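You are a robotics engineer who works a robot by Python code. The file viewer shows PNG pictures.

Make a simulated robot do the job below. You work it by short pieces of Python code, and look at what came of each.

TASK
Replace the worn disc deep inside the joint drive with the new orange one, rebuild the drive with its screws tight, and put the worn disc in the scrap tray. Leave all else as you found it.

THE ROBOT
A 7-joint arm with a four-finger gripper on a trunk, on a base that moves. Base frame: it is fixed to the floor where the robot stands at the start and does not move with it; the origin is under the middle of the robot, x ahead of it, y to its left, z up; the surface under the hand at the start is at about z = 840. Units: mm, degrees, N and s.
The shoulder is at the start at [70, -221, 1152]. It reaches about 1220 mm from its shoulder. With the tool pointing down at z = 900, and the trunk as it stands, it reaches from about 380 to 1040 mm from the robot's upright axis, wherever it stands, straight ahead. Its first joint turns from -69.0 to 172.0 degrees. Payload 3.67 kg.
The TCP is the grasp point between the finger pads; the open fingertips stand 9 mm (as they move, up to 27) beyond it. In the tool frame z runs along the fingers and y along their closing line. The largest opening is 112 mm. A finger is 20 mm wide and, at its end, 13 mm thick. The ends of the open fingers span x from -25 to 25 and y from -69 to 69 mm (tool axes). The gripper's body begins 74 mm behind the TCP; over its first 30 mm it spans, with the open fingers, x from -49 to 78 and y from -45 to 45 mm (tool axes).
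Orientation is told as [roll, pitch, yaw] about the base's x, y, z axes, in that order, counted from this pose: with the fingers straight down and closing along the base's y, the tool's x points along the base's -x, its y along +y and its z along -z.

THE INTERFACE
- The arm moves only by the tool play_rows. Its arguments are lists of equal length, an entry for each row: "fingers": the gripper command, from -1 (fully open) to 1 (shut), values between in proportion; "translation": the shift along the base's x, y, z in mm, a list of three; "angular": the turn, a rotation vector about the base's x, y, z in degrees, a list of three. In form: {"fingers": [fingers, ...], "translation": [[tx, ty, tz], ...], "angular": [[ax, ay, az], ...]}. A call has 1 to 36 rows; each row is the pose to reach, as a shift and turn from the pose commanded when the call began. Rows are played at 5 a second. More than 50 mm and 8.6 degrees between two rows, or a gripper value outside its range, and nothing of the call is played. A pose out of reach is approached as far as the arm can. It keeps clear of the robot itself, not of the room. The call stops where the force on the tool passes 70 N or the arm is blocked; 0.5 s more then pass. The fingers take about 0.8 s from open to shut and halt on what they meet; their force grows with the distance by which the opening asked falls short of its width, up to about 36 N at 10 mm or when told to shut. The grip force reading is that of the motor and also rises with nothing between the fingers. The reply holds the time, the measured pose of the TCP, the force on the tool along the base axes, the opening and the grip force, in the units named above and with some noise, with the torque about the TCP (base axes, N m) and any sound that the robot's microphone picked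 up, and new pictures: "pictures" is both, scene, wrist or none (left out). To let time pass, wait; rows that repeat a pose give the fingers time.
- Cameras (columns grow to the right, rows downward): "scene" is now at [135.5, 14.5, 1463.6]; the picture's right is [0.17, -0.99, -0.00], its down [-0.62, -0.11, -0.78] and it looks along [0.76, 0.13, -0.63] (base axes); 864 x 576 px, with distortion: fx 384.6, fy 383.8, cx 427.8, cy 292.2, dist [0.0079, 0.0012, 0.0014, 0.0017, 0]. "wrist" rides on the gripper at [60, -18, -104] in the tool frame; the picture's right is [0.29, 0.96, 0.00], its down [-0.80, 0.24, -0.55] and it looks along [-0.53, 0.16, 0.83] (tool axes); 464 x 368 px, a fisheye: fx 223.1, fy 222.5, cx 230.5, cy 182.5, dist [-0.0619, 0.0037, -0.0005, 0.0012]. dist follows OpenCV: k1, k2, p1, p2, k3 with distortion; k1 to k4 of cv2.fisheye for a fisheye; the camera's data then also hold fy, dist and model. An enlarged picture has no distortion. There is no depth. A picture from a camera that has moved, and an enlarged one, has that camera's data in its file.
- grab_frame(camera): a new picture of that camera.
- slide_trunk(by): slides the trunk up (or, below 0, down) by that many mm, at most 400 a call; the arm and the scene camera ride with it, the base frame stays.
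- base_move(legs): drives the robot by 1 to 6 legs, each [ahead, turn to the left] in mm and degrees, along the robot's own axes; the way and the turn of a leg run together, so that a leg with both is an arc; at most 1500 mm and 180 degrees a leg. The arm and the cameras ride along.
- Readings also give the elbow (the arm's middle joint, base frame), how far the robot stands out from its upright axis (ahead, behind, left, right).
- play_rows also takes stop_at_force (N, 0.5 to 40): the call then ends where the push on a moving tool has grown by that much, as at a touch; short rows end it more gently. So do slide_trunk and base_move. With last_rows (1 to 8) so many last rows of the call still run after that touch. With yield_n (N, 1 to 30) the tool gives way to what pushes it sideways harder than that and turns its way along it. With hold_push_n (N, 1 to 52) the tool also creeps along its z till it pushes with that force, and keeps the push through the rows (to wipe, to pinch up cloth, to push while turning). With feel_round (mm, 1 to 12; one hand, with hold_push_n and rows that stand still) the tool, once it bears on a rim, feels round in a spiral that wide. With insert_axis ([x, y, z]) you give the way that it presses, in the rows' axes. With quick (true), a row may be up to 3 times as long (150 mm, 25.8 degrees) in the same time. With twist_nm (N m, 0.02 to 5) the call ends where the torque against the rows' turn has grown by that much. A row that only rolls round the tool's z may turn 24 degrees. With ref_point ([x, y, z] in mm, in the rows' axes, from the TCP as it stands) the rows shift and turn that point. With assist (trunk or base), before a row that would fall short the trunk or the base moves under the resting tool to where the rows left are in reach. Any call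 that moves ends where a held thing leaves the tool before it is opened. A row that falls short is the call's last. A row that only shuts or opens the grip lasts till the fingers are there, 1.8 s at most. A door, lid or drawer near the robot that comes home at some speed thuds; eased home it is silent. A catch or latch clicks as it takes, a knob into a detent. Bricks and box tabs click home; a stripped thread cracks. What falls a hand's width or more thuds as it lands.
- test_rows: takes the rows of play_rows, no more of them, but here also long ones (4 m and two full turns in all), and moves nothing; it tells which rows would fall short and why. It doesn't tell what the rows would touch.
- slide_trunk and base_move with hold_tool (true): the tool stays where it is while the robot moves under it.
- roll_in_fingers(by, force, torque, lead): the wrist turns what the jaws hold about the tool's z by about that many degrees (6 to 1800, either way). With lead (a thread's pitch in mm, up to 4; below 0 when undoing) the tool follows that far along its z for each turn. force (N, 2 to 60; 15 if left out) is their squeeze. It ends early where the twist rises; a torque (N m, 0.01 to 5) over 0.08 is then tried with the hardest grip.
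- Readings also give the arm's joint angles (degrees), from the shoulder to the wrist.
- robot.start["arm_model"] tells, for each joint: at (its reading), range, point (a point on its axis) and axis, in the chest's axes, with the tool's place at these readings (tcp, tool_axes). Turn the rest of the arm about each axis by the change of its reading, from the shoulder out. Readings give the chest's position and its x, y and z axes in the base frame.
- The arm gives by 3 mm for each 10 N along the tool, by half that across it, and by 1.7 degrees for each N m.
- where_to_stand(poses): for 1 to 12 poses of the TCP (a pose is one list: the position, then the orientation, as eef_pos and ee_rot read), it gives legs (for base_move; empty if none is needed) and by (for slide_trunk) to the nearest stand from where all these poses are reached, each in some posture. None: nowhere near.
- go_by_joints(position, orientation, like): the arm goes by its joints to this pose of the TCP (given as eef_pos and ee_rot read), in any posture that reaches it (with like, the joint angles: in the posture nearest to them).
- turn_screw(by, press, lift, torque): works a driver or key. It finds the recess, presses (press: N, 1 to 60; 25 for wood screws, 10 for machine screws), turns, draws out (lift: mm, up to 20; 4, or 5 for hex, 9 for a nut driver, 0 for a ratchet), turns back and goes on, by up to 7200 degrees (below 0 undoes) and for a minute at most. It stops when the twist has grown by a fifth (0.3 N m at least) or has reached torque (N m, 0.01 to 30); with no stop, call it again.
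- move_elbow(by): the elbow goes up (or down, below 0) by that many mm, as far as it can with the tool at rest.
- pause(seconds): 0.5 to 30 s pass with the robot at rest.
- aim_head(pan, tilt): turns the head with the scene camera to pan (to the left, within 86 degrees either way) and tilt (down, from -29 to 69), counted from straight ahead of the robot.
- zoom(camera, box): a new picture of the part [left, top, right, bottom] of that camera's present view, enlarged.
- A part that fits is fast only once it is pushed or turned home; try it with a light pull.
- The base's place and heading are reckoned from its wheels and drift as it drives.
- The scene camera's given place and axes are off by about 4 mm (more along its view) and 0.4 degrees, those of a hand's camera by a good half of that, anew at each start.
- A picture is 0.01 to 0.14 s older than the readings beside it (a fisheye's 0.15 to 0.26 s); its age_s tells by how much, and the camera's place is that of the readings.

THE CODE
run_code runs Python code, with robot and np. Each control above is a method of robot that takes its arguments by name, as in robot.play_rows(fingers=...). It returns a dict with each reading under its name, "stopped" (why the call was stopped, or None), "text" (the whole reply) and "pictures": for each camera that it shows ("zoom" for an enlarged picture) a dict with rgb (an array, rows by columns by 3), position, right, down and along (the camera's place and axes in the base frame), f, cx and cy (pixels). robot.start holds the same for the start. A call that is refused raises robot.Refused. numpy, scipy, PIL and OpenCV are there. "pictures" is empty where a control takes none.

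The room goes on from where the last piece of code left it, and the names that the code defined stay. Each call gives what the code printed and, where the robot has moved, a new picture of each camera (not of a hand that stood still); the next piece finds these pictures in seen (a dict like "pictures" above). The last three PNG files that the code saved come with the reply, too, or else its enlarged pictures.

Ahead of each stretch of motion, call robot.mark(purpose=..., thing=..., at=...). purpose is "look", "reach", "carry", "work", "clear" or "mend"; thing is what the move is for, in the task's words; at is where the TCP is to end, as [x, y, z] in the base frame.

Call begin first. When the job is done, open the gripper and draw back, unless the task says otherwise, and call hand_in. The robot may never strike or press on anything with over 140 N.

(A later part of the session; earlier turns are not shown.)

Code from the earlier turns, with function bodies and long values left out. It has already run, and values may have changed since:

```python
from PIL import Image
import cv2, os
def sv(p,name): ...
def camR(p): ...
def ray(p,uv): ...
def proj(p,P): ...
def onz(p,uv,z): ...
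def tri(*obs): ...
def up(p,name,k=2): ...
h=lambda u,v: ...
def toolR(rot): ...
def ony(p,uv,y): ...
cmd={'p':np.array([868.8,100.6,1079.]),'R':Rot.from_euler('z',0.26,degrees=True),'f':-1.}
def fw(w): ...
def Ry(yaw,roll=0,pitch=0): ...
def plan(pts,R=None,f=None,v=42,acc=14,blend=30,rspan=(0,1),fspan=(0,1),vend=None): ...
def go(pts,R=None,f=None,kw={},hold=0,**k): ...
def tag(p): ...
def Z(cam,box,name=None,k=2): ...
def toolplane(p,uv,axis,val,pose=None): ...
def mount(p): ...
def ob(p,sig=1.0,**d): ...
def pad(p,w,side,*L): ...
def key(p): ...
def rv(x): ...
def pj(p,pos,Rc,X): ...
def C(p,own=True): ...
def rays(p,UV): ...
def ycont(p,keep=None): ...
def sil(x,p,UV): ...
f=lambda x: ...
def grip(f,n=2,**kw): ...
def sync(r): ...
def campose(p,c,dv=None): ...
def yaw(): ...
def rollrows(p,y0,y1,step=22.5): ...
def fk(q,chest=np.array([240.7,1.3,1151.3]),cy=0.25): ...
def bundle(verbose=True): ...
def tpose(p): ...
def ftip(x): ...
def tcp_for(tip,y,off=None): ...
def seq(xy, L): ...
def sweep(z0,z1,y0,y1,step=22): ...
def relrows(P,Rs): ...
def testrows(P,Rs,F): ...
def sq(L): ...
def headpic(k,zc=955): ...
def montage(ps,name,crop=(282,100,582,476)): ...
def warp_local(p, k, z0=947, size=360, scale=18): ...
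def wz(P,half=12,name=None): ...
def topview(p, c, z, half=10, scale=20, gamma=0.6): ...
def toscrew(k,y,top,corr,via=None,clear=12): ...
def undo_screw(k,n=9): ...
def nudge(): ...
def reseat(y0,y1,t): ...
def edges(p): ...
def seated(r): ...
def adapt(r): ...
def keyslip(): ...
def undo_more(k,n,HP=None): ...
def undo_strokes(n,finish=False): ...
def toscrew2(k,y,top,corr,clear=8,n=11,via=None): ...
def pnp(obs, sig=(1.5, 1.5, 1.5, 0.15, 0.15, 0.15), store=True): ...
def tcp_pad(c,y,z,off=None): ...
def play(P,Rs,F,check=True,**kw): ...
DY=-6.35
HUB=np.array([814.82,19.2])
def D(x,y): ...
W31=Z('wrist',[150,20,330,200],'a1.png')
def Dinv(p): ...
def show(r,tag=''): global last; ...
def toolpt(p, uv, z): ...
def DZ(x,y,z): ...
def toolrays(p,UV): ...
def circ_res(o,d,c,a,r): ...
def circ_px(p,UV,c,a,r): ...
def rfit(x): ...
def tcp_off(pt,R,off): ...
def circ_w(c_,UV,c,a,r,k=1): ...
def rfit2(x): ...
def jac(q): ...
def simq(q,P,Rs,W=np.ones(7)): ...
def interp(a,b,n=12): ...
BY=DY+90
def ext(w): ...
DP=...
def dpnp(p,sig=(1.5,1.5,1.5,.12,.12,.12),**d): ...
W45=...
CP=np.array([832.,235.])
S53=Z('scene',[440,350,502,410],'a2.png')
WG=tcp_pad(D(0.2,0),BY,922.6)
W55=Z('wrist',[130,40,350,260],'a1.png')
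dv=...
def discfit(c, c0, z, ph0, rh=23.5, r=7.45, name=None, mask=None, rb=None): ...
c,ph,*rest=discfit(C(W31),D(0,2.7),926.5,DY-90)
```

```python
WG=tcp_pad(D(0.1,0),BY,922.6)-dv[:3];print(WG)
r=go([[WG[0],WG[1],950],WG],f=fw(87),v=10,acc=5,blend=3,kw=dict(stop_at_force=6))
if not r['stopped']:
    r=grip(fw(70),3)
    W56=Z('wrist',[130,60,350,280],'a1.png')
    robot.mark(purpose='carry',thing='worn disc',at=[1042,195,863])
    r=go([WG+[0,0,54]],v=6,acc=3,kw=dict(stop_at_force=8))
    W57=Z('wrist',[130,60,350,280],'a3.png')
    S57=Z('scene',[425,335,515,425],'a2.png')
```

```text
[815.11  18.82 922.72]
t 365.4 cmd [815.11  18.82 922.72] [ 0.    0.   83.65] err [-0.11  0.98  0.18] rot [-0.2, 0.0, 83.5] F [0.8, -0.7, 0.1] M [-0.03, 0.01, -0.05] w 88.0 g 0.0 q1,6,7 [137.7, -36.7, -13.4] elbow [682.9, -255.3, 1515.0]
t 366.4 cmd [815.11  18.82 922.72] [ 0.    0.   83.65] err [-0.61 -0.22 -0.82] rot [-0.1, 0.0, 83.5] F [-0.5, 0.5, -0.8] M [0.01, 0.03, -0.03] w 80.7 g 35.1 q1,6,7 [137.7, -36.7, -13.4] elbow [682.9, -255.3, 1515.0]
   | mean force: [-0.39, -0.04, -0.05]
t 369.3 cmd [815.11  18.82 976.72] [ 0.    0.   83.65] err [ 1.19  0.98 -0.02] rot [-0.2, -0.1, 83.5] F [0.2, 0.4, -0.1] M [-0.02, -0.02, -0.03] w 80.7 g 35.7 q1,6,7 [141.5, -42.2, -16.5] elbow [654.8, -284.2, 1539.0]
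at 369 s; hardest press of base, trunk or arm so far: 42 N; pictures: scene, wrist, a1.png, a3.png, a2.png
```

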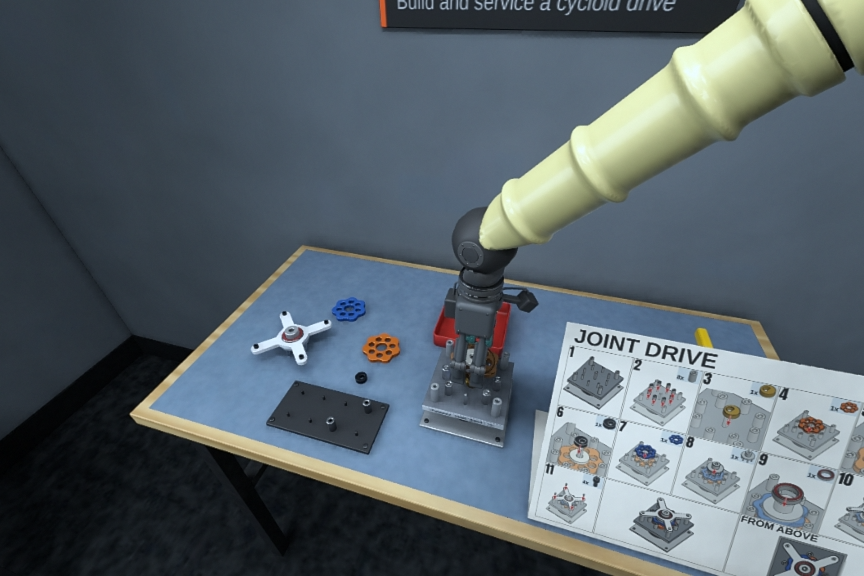

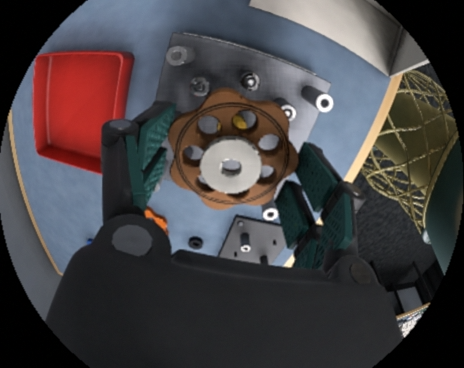

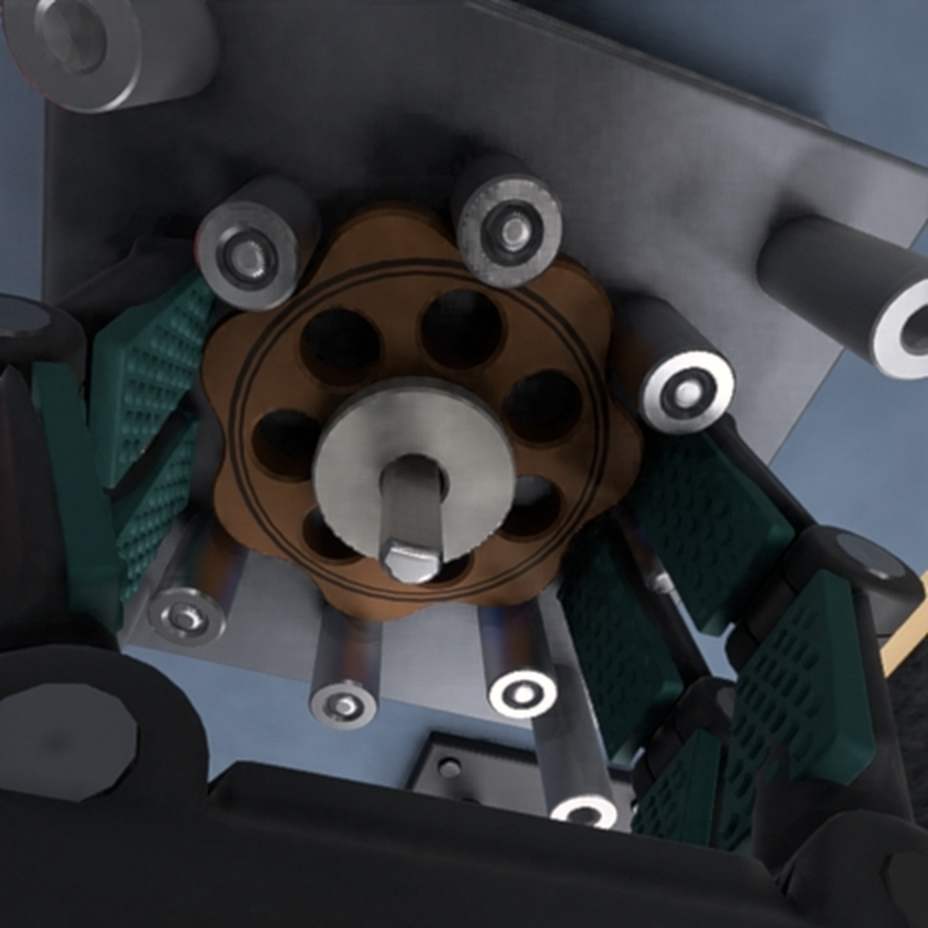

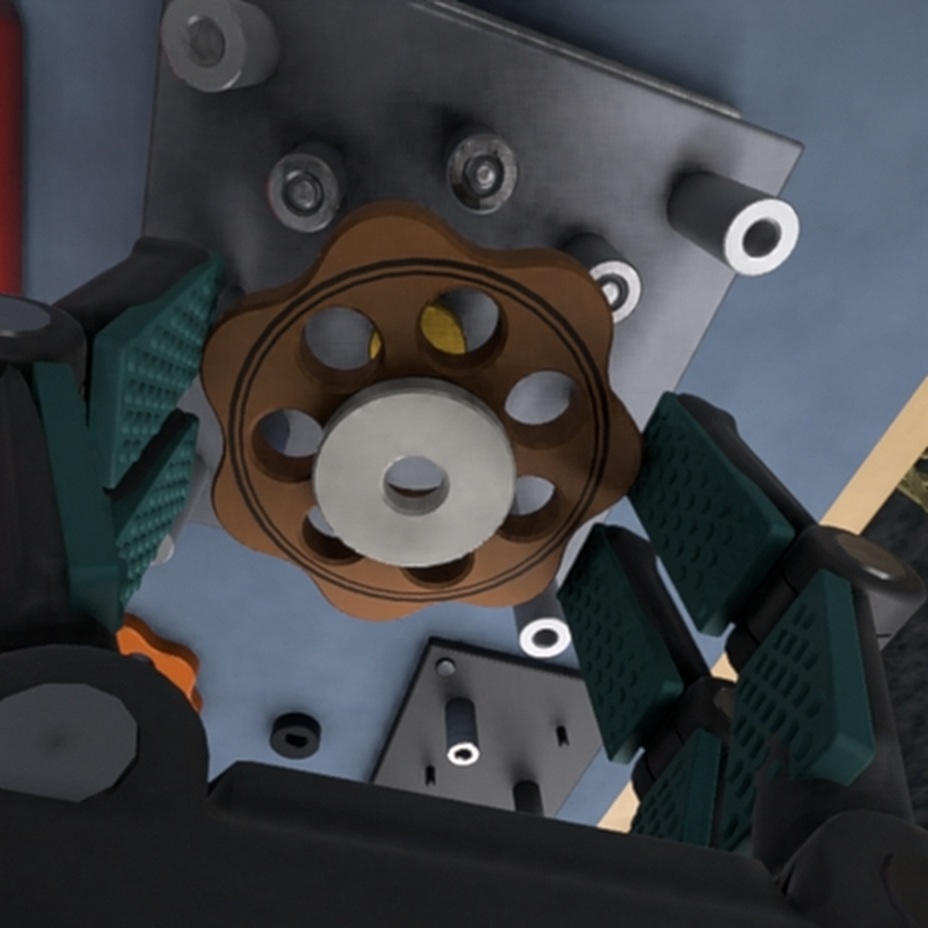

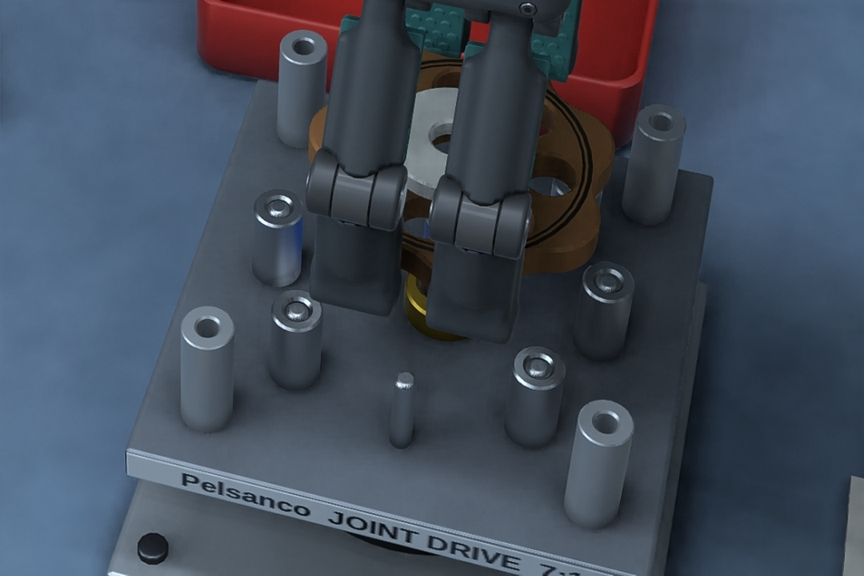

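```python
S=Z('scene',[0,0,864,576],'s_all.png')
S2=Z('scene',[150,100,600,400],'s_mid.png')
W=Z('wrist',[0,0,464,368],'w_all.png')
```

```text
at 369 s; hardest press of base, trunk or arm so far: 42 N; pictures: s_all.png, s_mid.png, w_all.png
```

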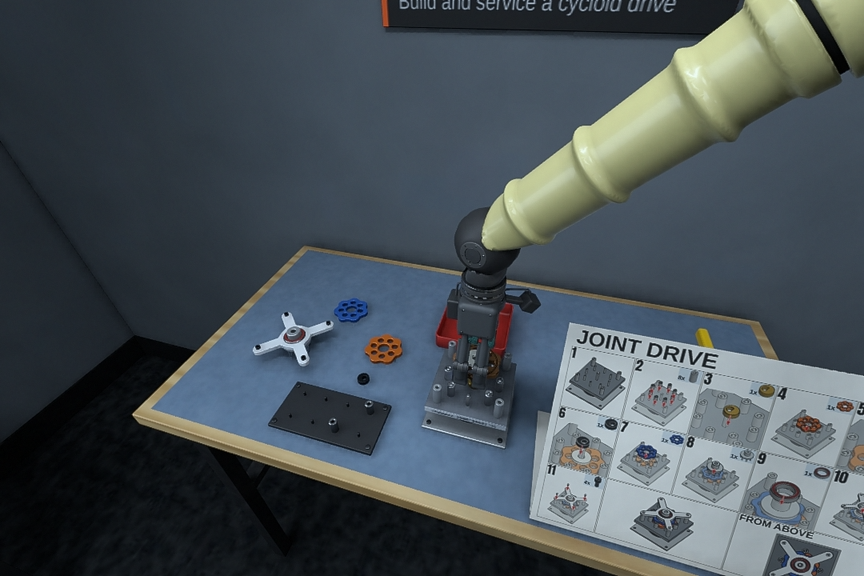

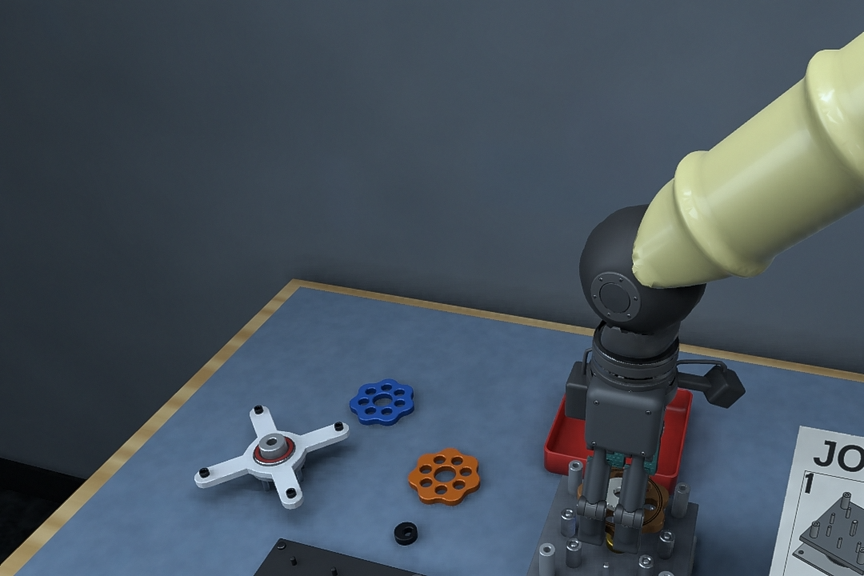

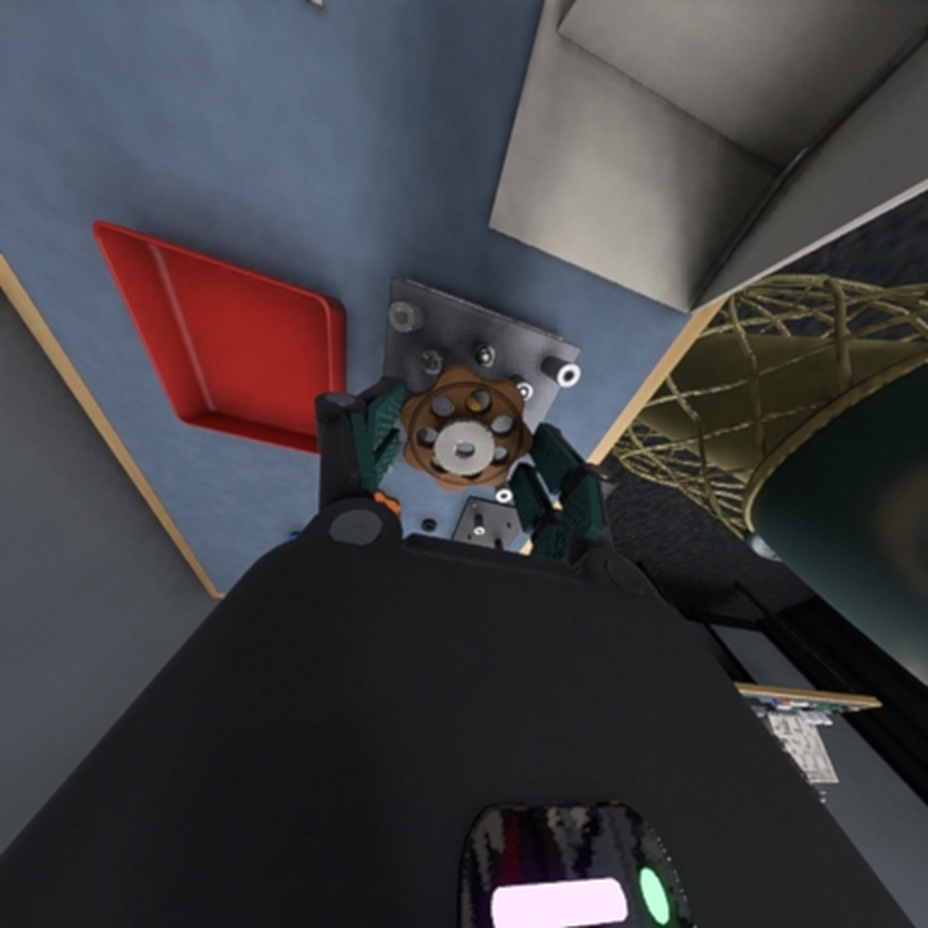

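```python
S=Z('scene',[530,330,730,470],'s1.png')
S=Z('scene',[680,350,864,490],'s2.png')
S=Z('scene',[530,440,864,576],'s3.png')
```

```text
at 369 s; hardest press of base, trunk or arm so far: 42 N; pictures: s1.png, s2.png, s3.png
```

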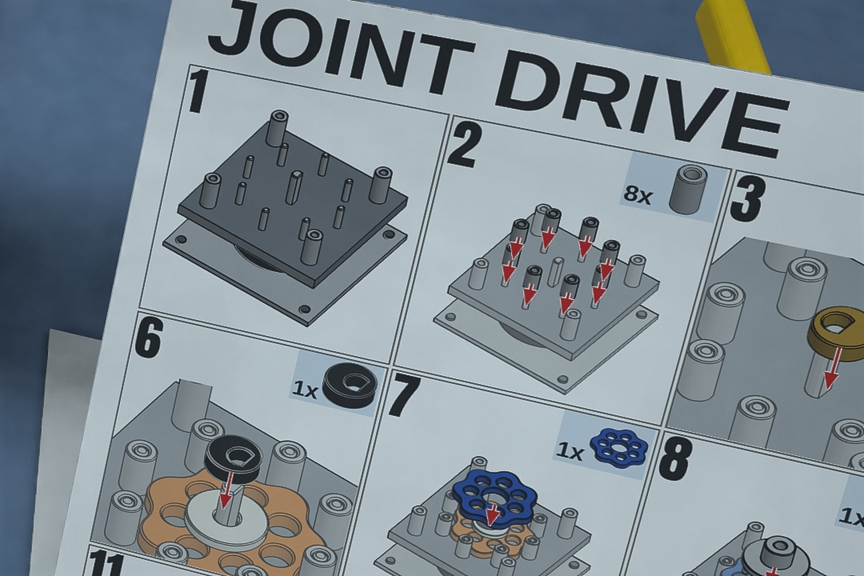

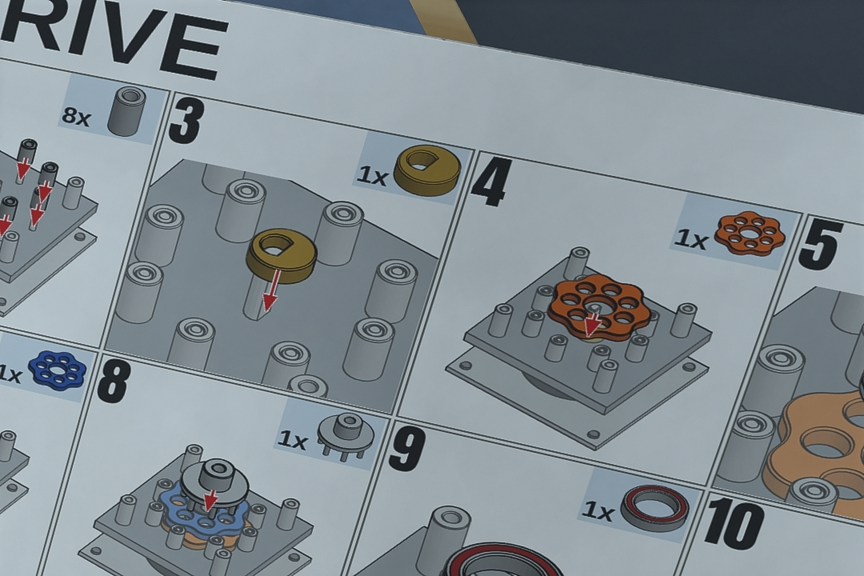

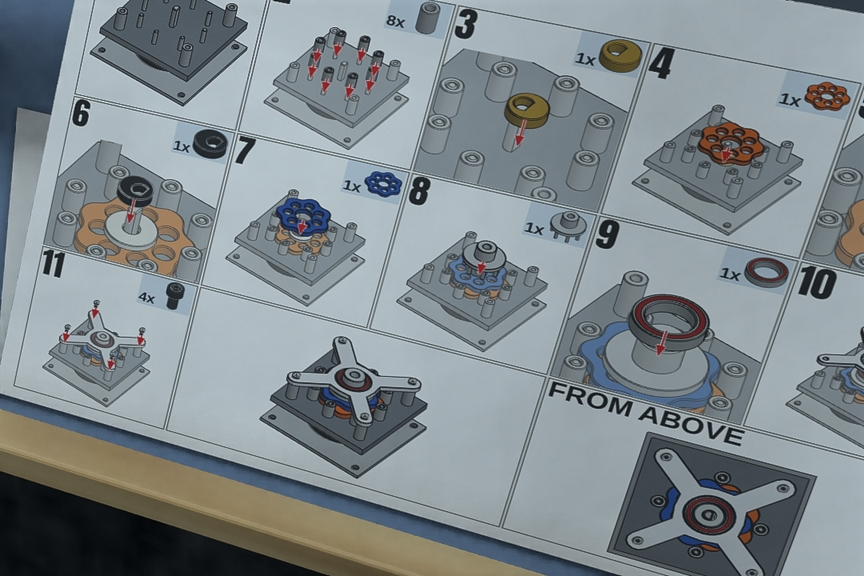

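```python
robot.mark(purpose='carry',thing='worn disc',at=[1042,195,863])
r=go([(830,30,982),(1042,195,960),(1042,195,869)],v=32,acc=8,blend=[15,50])
r=go([(1042,195,859)],v=3,acc=3,kw=dict(stop_at_force=3))
W58=Z('wrist',[130,60,350,280],'w.png')
```

```text
t 373.0 cmd [1042.  195.  869.] [ 0.    0.   83.65] err [-0.6  0.8  0. ] rot [-0.2, 0.0, 83.5] F [-1.1, -0.9, -0.8] M [0.05, 0.03, -0.03] w 80.7 g 35.8 q1,6,7 [114.9, -55.5, -27.9] elbow [789.4, -128.4, 1342.1]
t 374.6 cmd [1042.  195.  862.] [ 0.    0.   83.65] err [0.7 0.3 0. ] rot [-0.1, 0.0, 83.5] F [-0.3, -0.8, 1.0] M [-0.01, -0.05, 0.0] w 80.7 g 36.0 q1,6,7 [114.4, -55.1, -28.0] elbow [789.1, -125.6, 1337.1]
   | stopped in row 5: the force on the tool changed by as much as was asked; the commanded pose now lies on the row's line, as far along as the tool got
at 375 s; hardest press of base, trunk or arm so far: 42 N; pictures: scene, wrist, w.png
```

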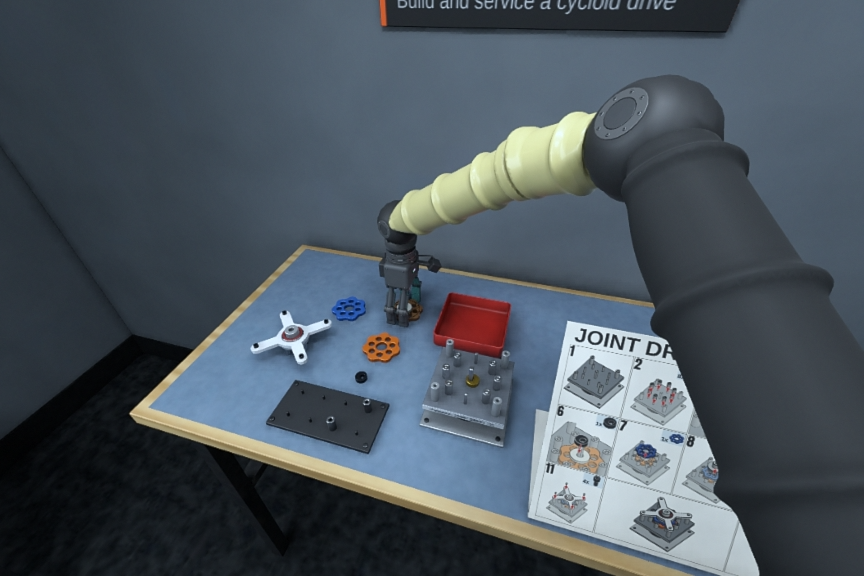

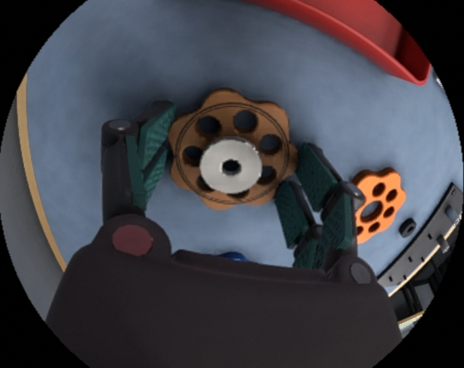

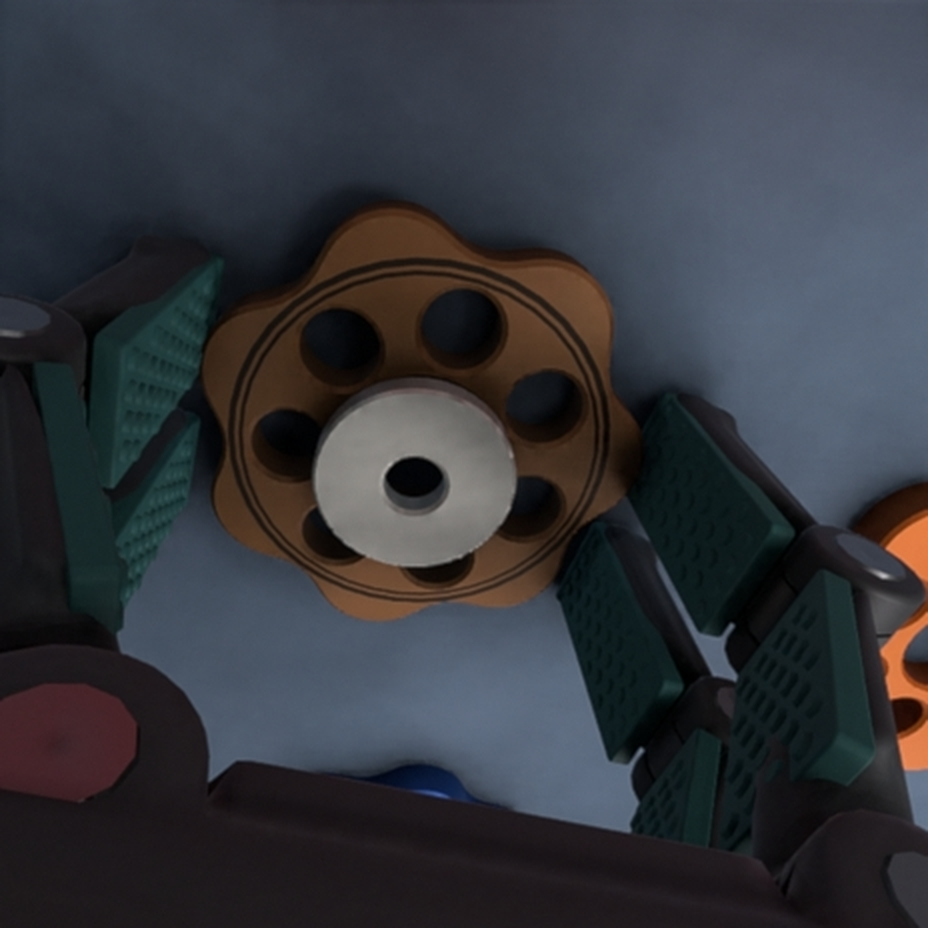

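```python
WPUT=cmd['p'].copy()
ref=discfit(C(W58),(1042,192),850.3,DY-90,name='f_worn.png');print('worn',ref)
So=Z('scene',[351,328,411,368],'so.png')
Wo=wz((915.9,216.5,850.5),half=55,name=None)
res=[]
for ph in (0,10,20,30,40):
    res.append(discfit(C(So),(915.9,216.5),850.5,ph))
res.sort(key=lambda x:x[-1]);print(res[:2])
o=discfit(C(So),res[0][0],850.5,res[0][1],name='f_or.png');print(o)
Image.fromarray(topview(C(Wo),(915.9,216.5),850.5,half=45,scale=10)).save('f_or2.png')
```

```text
worn (array([1041.95,  191.84]), np.float64(-96.44885634862615), np.float64(23.380117524223817), np.float64(6.623831948531223), np.float64(-9.25946572493015))
[(array([915.97, 216.52]), np.float64(30.85094293363457), np.float64(23.53253376850943), np.float64(6.752773668005274), np.float64(-14.442436497544204)), (array([915.97, 216.52]), np.float64(30.851610126570044), np.float64(23.532322687338436), np.float64(6.752011982073755), np.float64(-14.442428640207405))]
(array([915.97, 216.52]), np.float64(30.851471725848675), np.float64(23.5294871431646), np.float64(6.753047755901475), np.float64(-14.441760890057992))
at 375 s; hardest press of base, trunk or arm so far: 42 N; pictures: so.png, f_or.png, f_or2.png
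```

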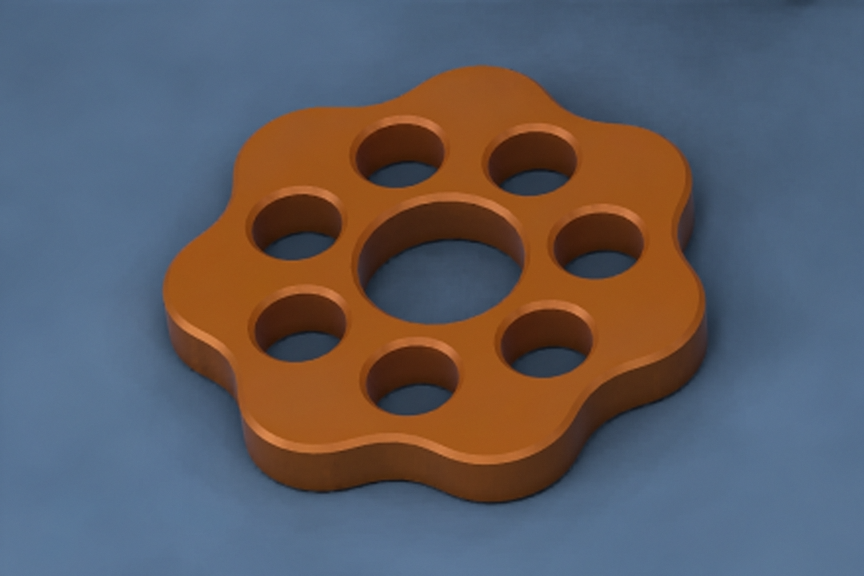

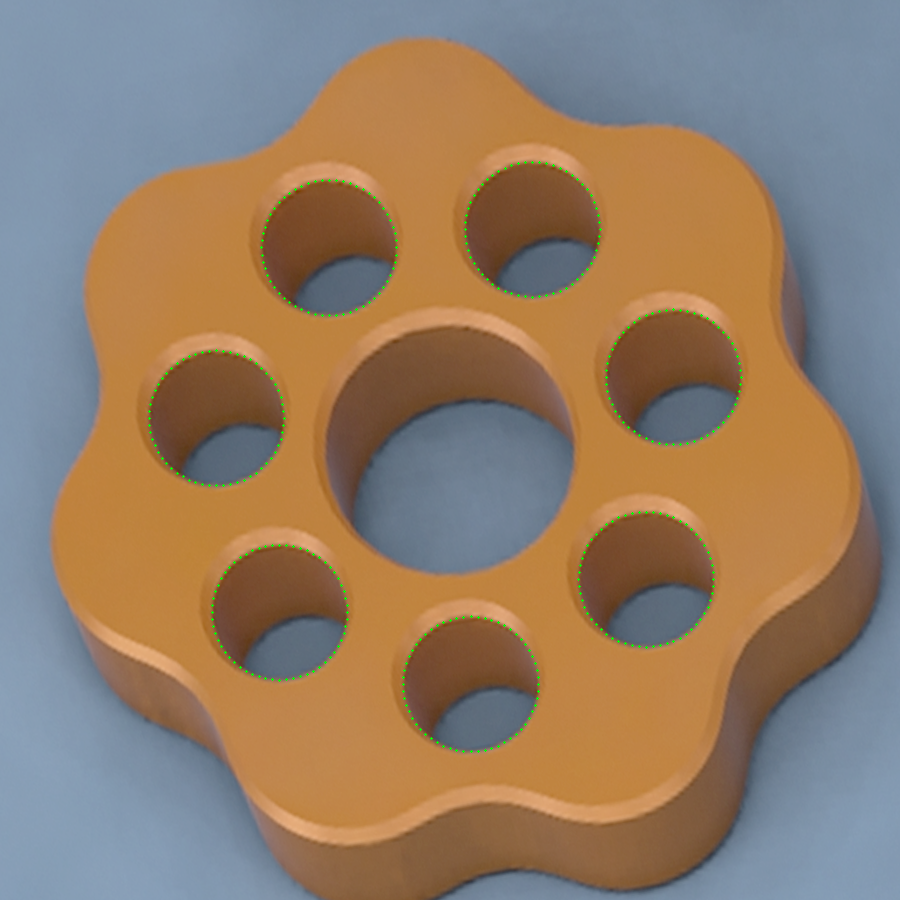

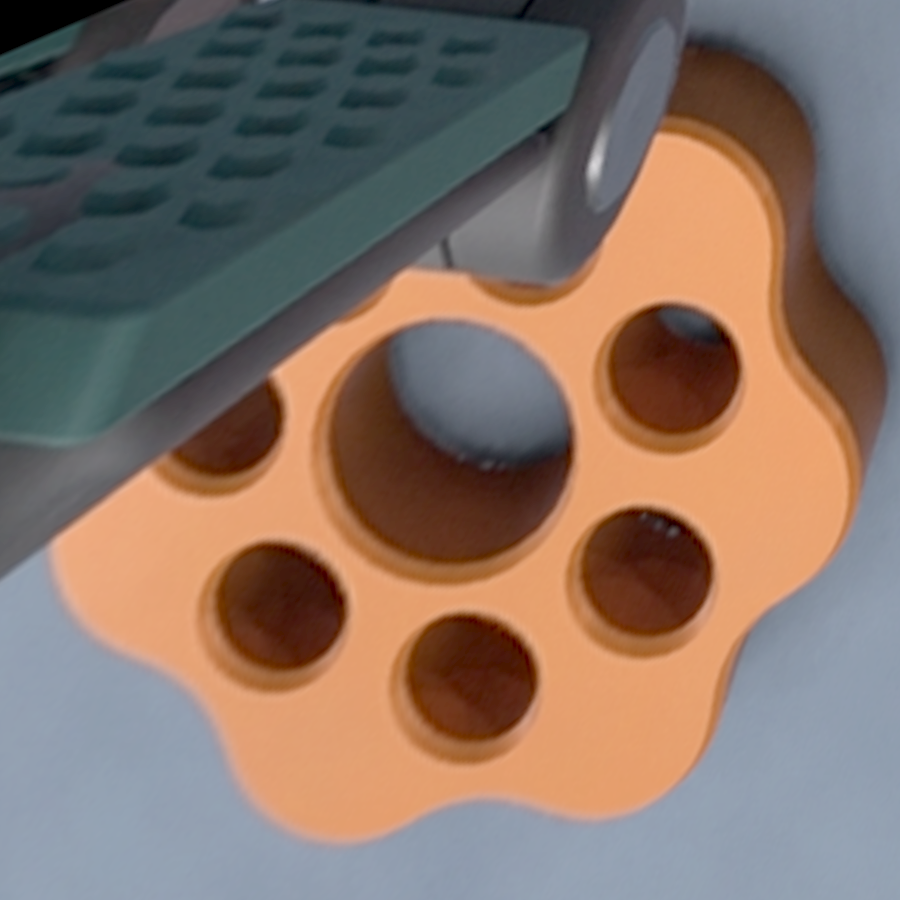

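```python
robot.mark(purpose='clear',thing='worn disc',at=[1042,195,890])
r=grip(fw(89),2)
OY=30.85-2*360/7+180;print(OY)
OC=np.array([915.97,216.52]);DOFF=(3.15,-0.3)
OG=tcp_pad(OC,OY,862.5,off=DOFF);print(OG)
robot.mark(purpose='reach',thing='new orange disc',at=OG.tolist())
r=go([(1042,195,897),(OG[0],OG[1],900),(OG[0],OG[1],878)],R=Ry(OY),v=36,acc=12,blend=[14,16],rspan=(0.15,0.88),hold=1)
W59=Z('wrist',[130,60,350,280],'w.png')
o=discfit(C(W59),OC,850.3,OY-180,name='f.png');print(o)
```

```text
t 375.4 cmd [1042.  195.  862.] [ 0.    0.   83.65] err [-1.3  0.5 -0.4] rot [-0.1, -0.1, 83.5] F [1.3, 0.3, 0.1] M [-0.04, 0.0, -0.01] w 88.7 g 0.0 q1,6,7 [114.5, -55.1, -27.9] elbow [789.1, -125.6, 1337.1]
   | mean force: [-0.05, 0.07, 0.39]
107.99285714285713
[914.71 219.42 862.5 ]
t 377.3 cmd [914.71 219.42 878.  ] [  0.     0.   107.99] err [-0.21  0.88  0.4 ] rot [0.1, 0.1, 107.8] F [0.9, -0.2, -0.4] M [0.01, -0.01, 0.01] w 88.7 g 0.0 q1,6,7 [121.0, -50.0, -36.8] elbow [762.1, -127.4, 1391.7]
(array([916.19, 216.05]), np.float64(-71.84707570989028), np.float64(23.181565636616345), np.float64(7.23337035146245), np.float64(-12.647921379428128))
at 377 s; hardest press of base, trunk or arm so far: 42 N; pictures: scene, wrist, w.png, f.png
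```

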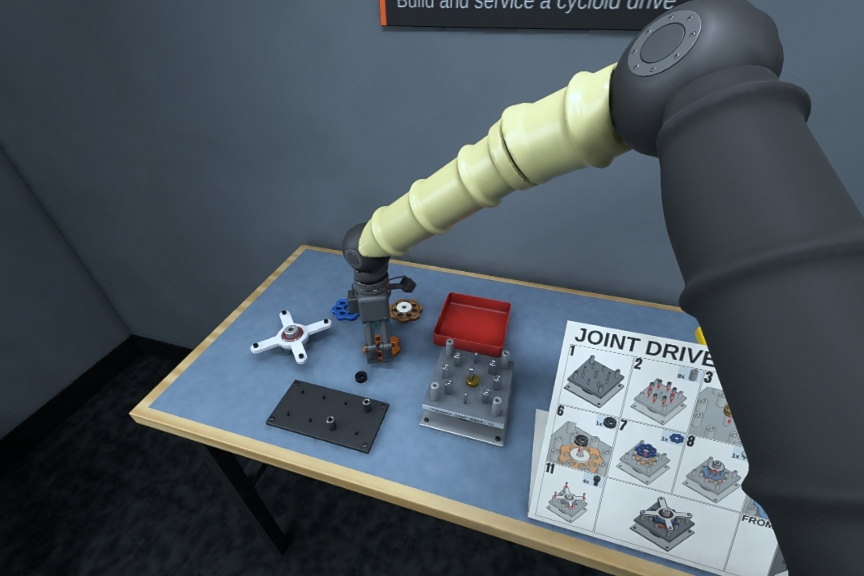

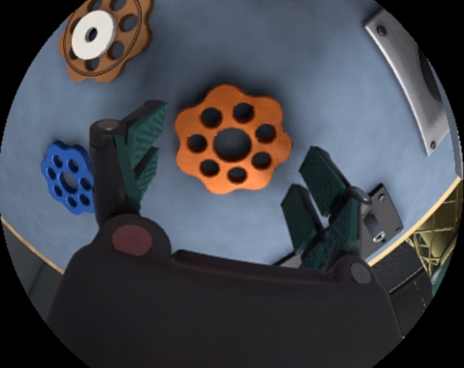

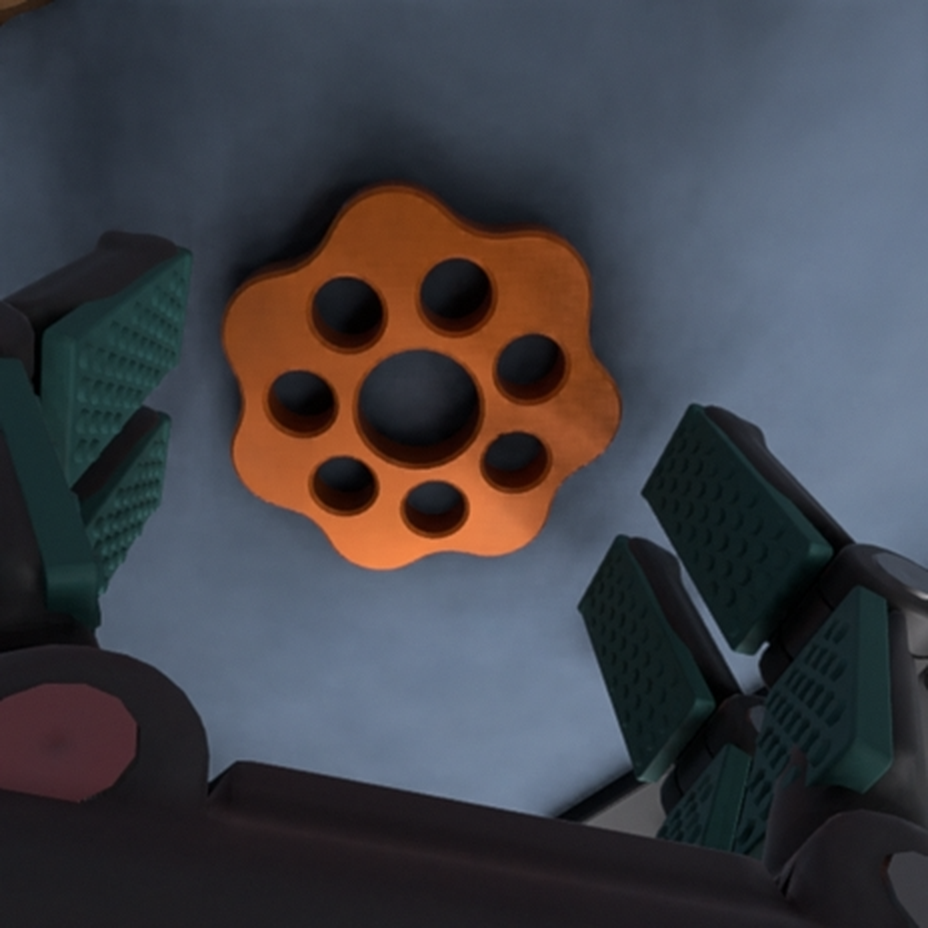

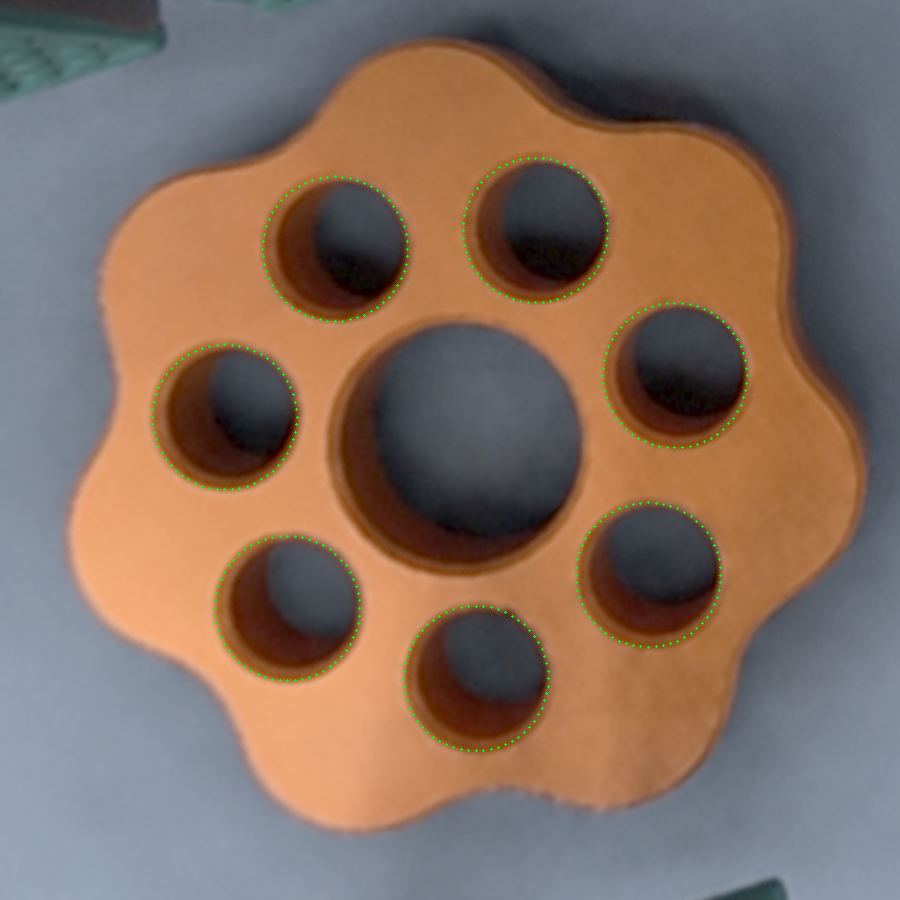

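```python
r=go([OG],v=10,acc=6)
r=grip(fw(70),3)
W60=Z('wrist',[130,60,350,280],'w.png')
o=discfit(C(W60),OC,850.3,OY-180);print(o)
def blend(a,b,name):
    A=cv2.resize(a['rgb'],(928,928));B=cv2.resize(b['rgb'],(928,928))
    g=lambda x:cv2.cvtColor(x,cv2.COLOR_RGB2GRAY)
    e=cv2.Canny(cv2.GaussianBlur((255*(g(A)/255.)**.6).astype(np.uint8),(0,0),2),15,35)
    o=(255*(B/255.)**.7).astype(np.uint8);o[e>0]=(0,255,0);Image.fromarray(o).save(name)
blend(W58,W60,'b.png')
```

```text
t 378.4 cmd [914.71 219.42 862.5 ] [  0.     0.   107.99] err [ 0.69 -0.62  0.1 ] rot [0.2, 0.1, 107.8] F [-0.3, 0.0, -0.1] M [0.01, 0.01, 0.02] w 88.7 g 0.1 q1,6,7 [120.1, -48.8, -36.5] elbow [766.4, -129.5, 1380.7]
t 379.4 cmd [914.71 219.42 862.5 ] [  0.     0.   107.99] err [0.39 0.78 1.  ] rot [0.2, 0.1, 108.2] F [0.4, -0.8, 0.9] M [-0.03, 0.04, 0.03] w 81.1 g 35.9 q1,6,7 [120.1, -49.1, -37.1] elbow [770.1, -126.7, 1384.4]
   | mean force: [0.3, -0.09, 0.76]
(array([915.74, 216.96]), np.float64(-72.23851471196605), np.float64(23.340277718288554), np.float64(7.310031468430809), np.float64(-13.018530503595972))
at 379 s; hardest press of base, trunk or arm so far: 42 N; pictures: scene, wrist, w.png, b.png
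```

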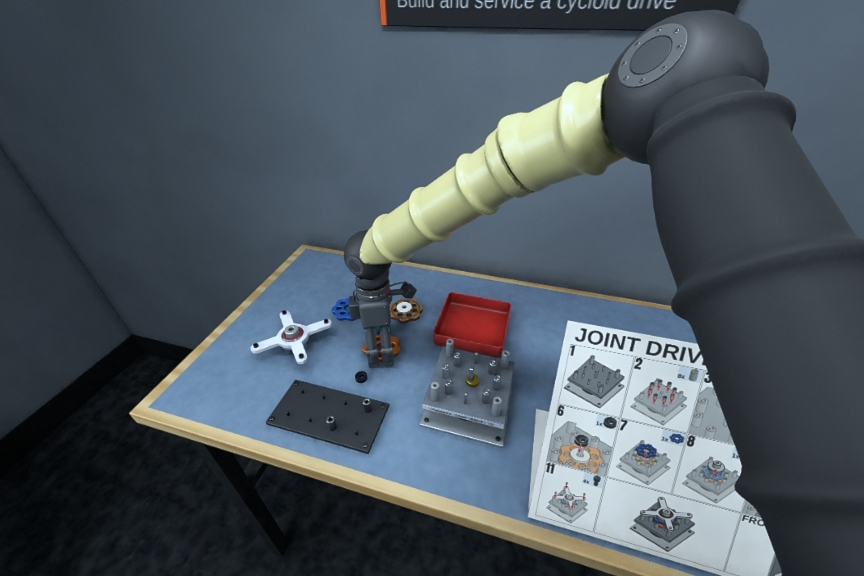

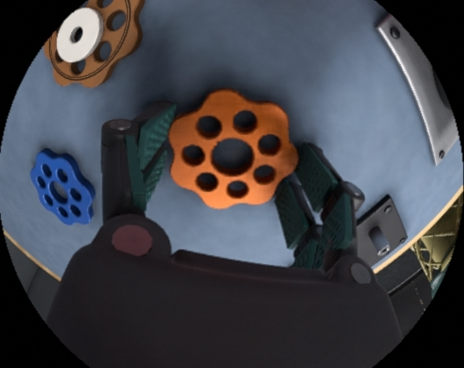

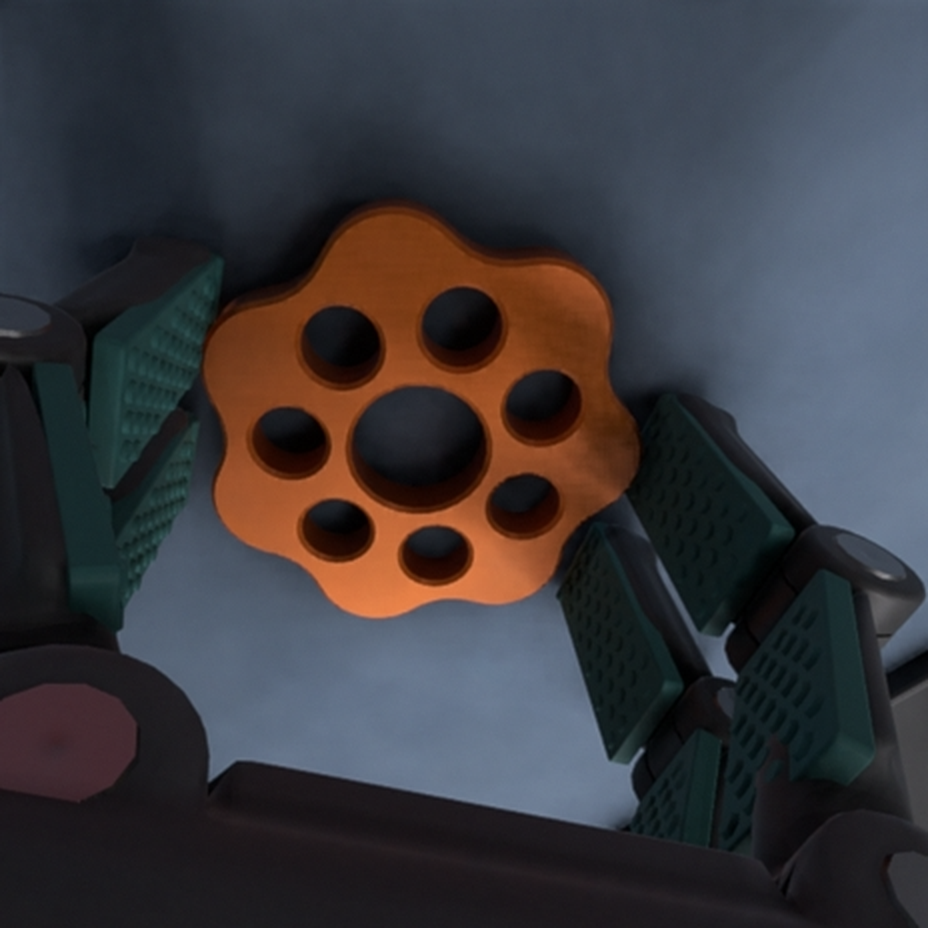

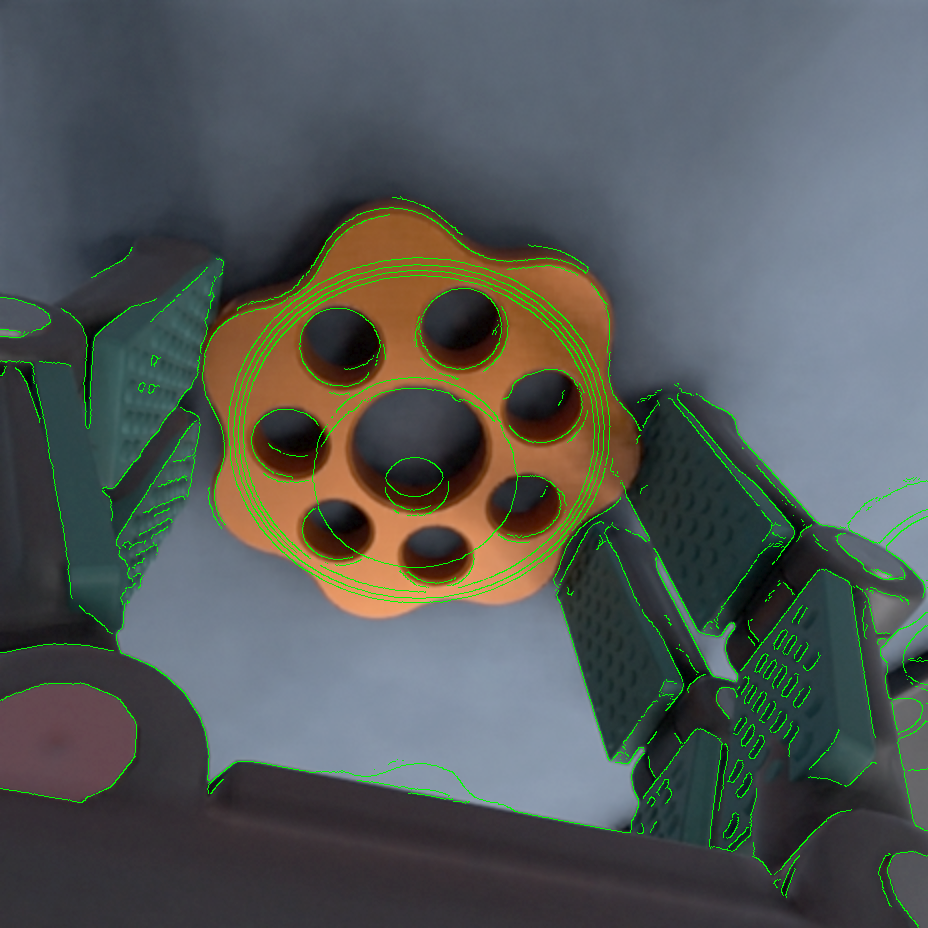

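```python
robot.mark(purpose='carry',thing='new orange disc',at=[815.1,18.8,922.7])
r=go([(OG[0],OG[1],935),(880,150,990),(815.11,18.82,990),(815.11,18.82,970)],R=Ry(BY),v=38,acc=11,blend=[40,30,16],rspan=(0.1,0.85),hold=1)
W61=Z('wrist',[130,60,350,280],'w.png')
print([k for k in DP])
up(W57,'w57.png',2) if 'up' in globals() else None
```

```text
t 382.4 cmd [815.11  18.82 970.  ] [ 0.    0.   83.65] err [-0.01 -0.72  0.5 ] rot [0.2, -0.2, 83.5] F [0.6, 0.6, -0.9] M [0.01, -0.03, 0.03] w 81.1 g 35.3 q1,6,7 [140.8, -42.0, -16.3] elbow [661.7, -284.5, 1533.0]
['rF', 'rN', 'rL', 'rR', 'rFL', 'rFR', 'rNL', 'rNR', 'oFL', 'oFR', 'oNL', 'oNR']
at 382 s; hardest press of base, trunk or arm so far: 42 N; pictures: scene, wrist, w.png, w57.png
```

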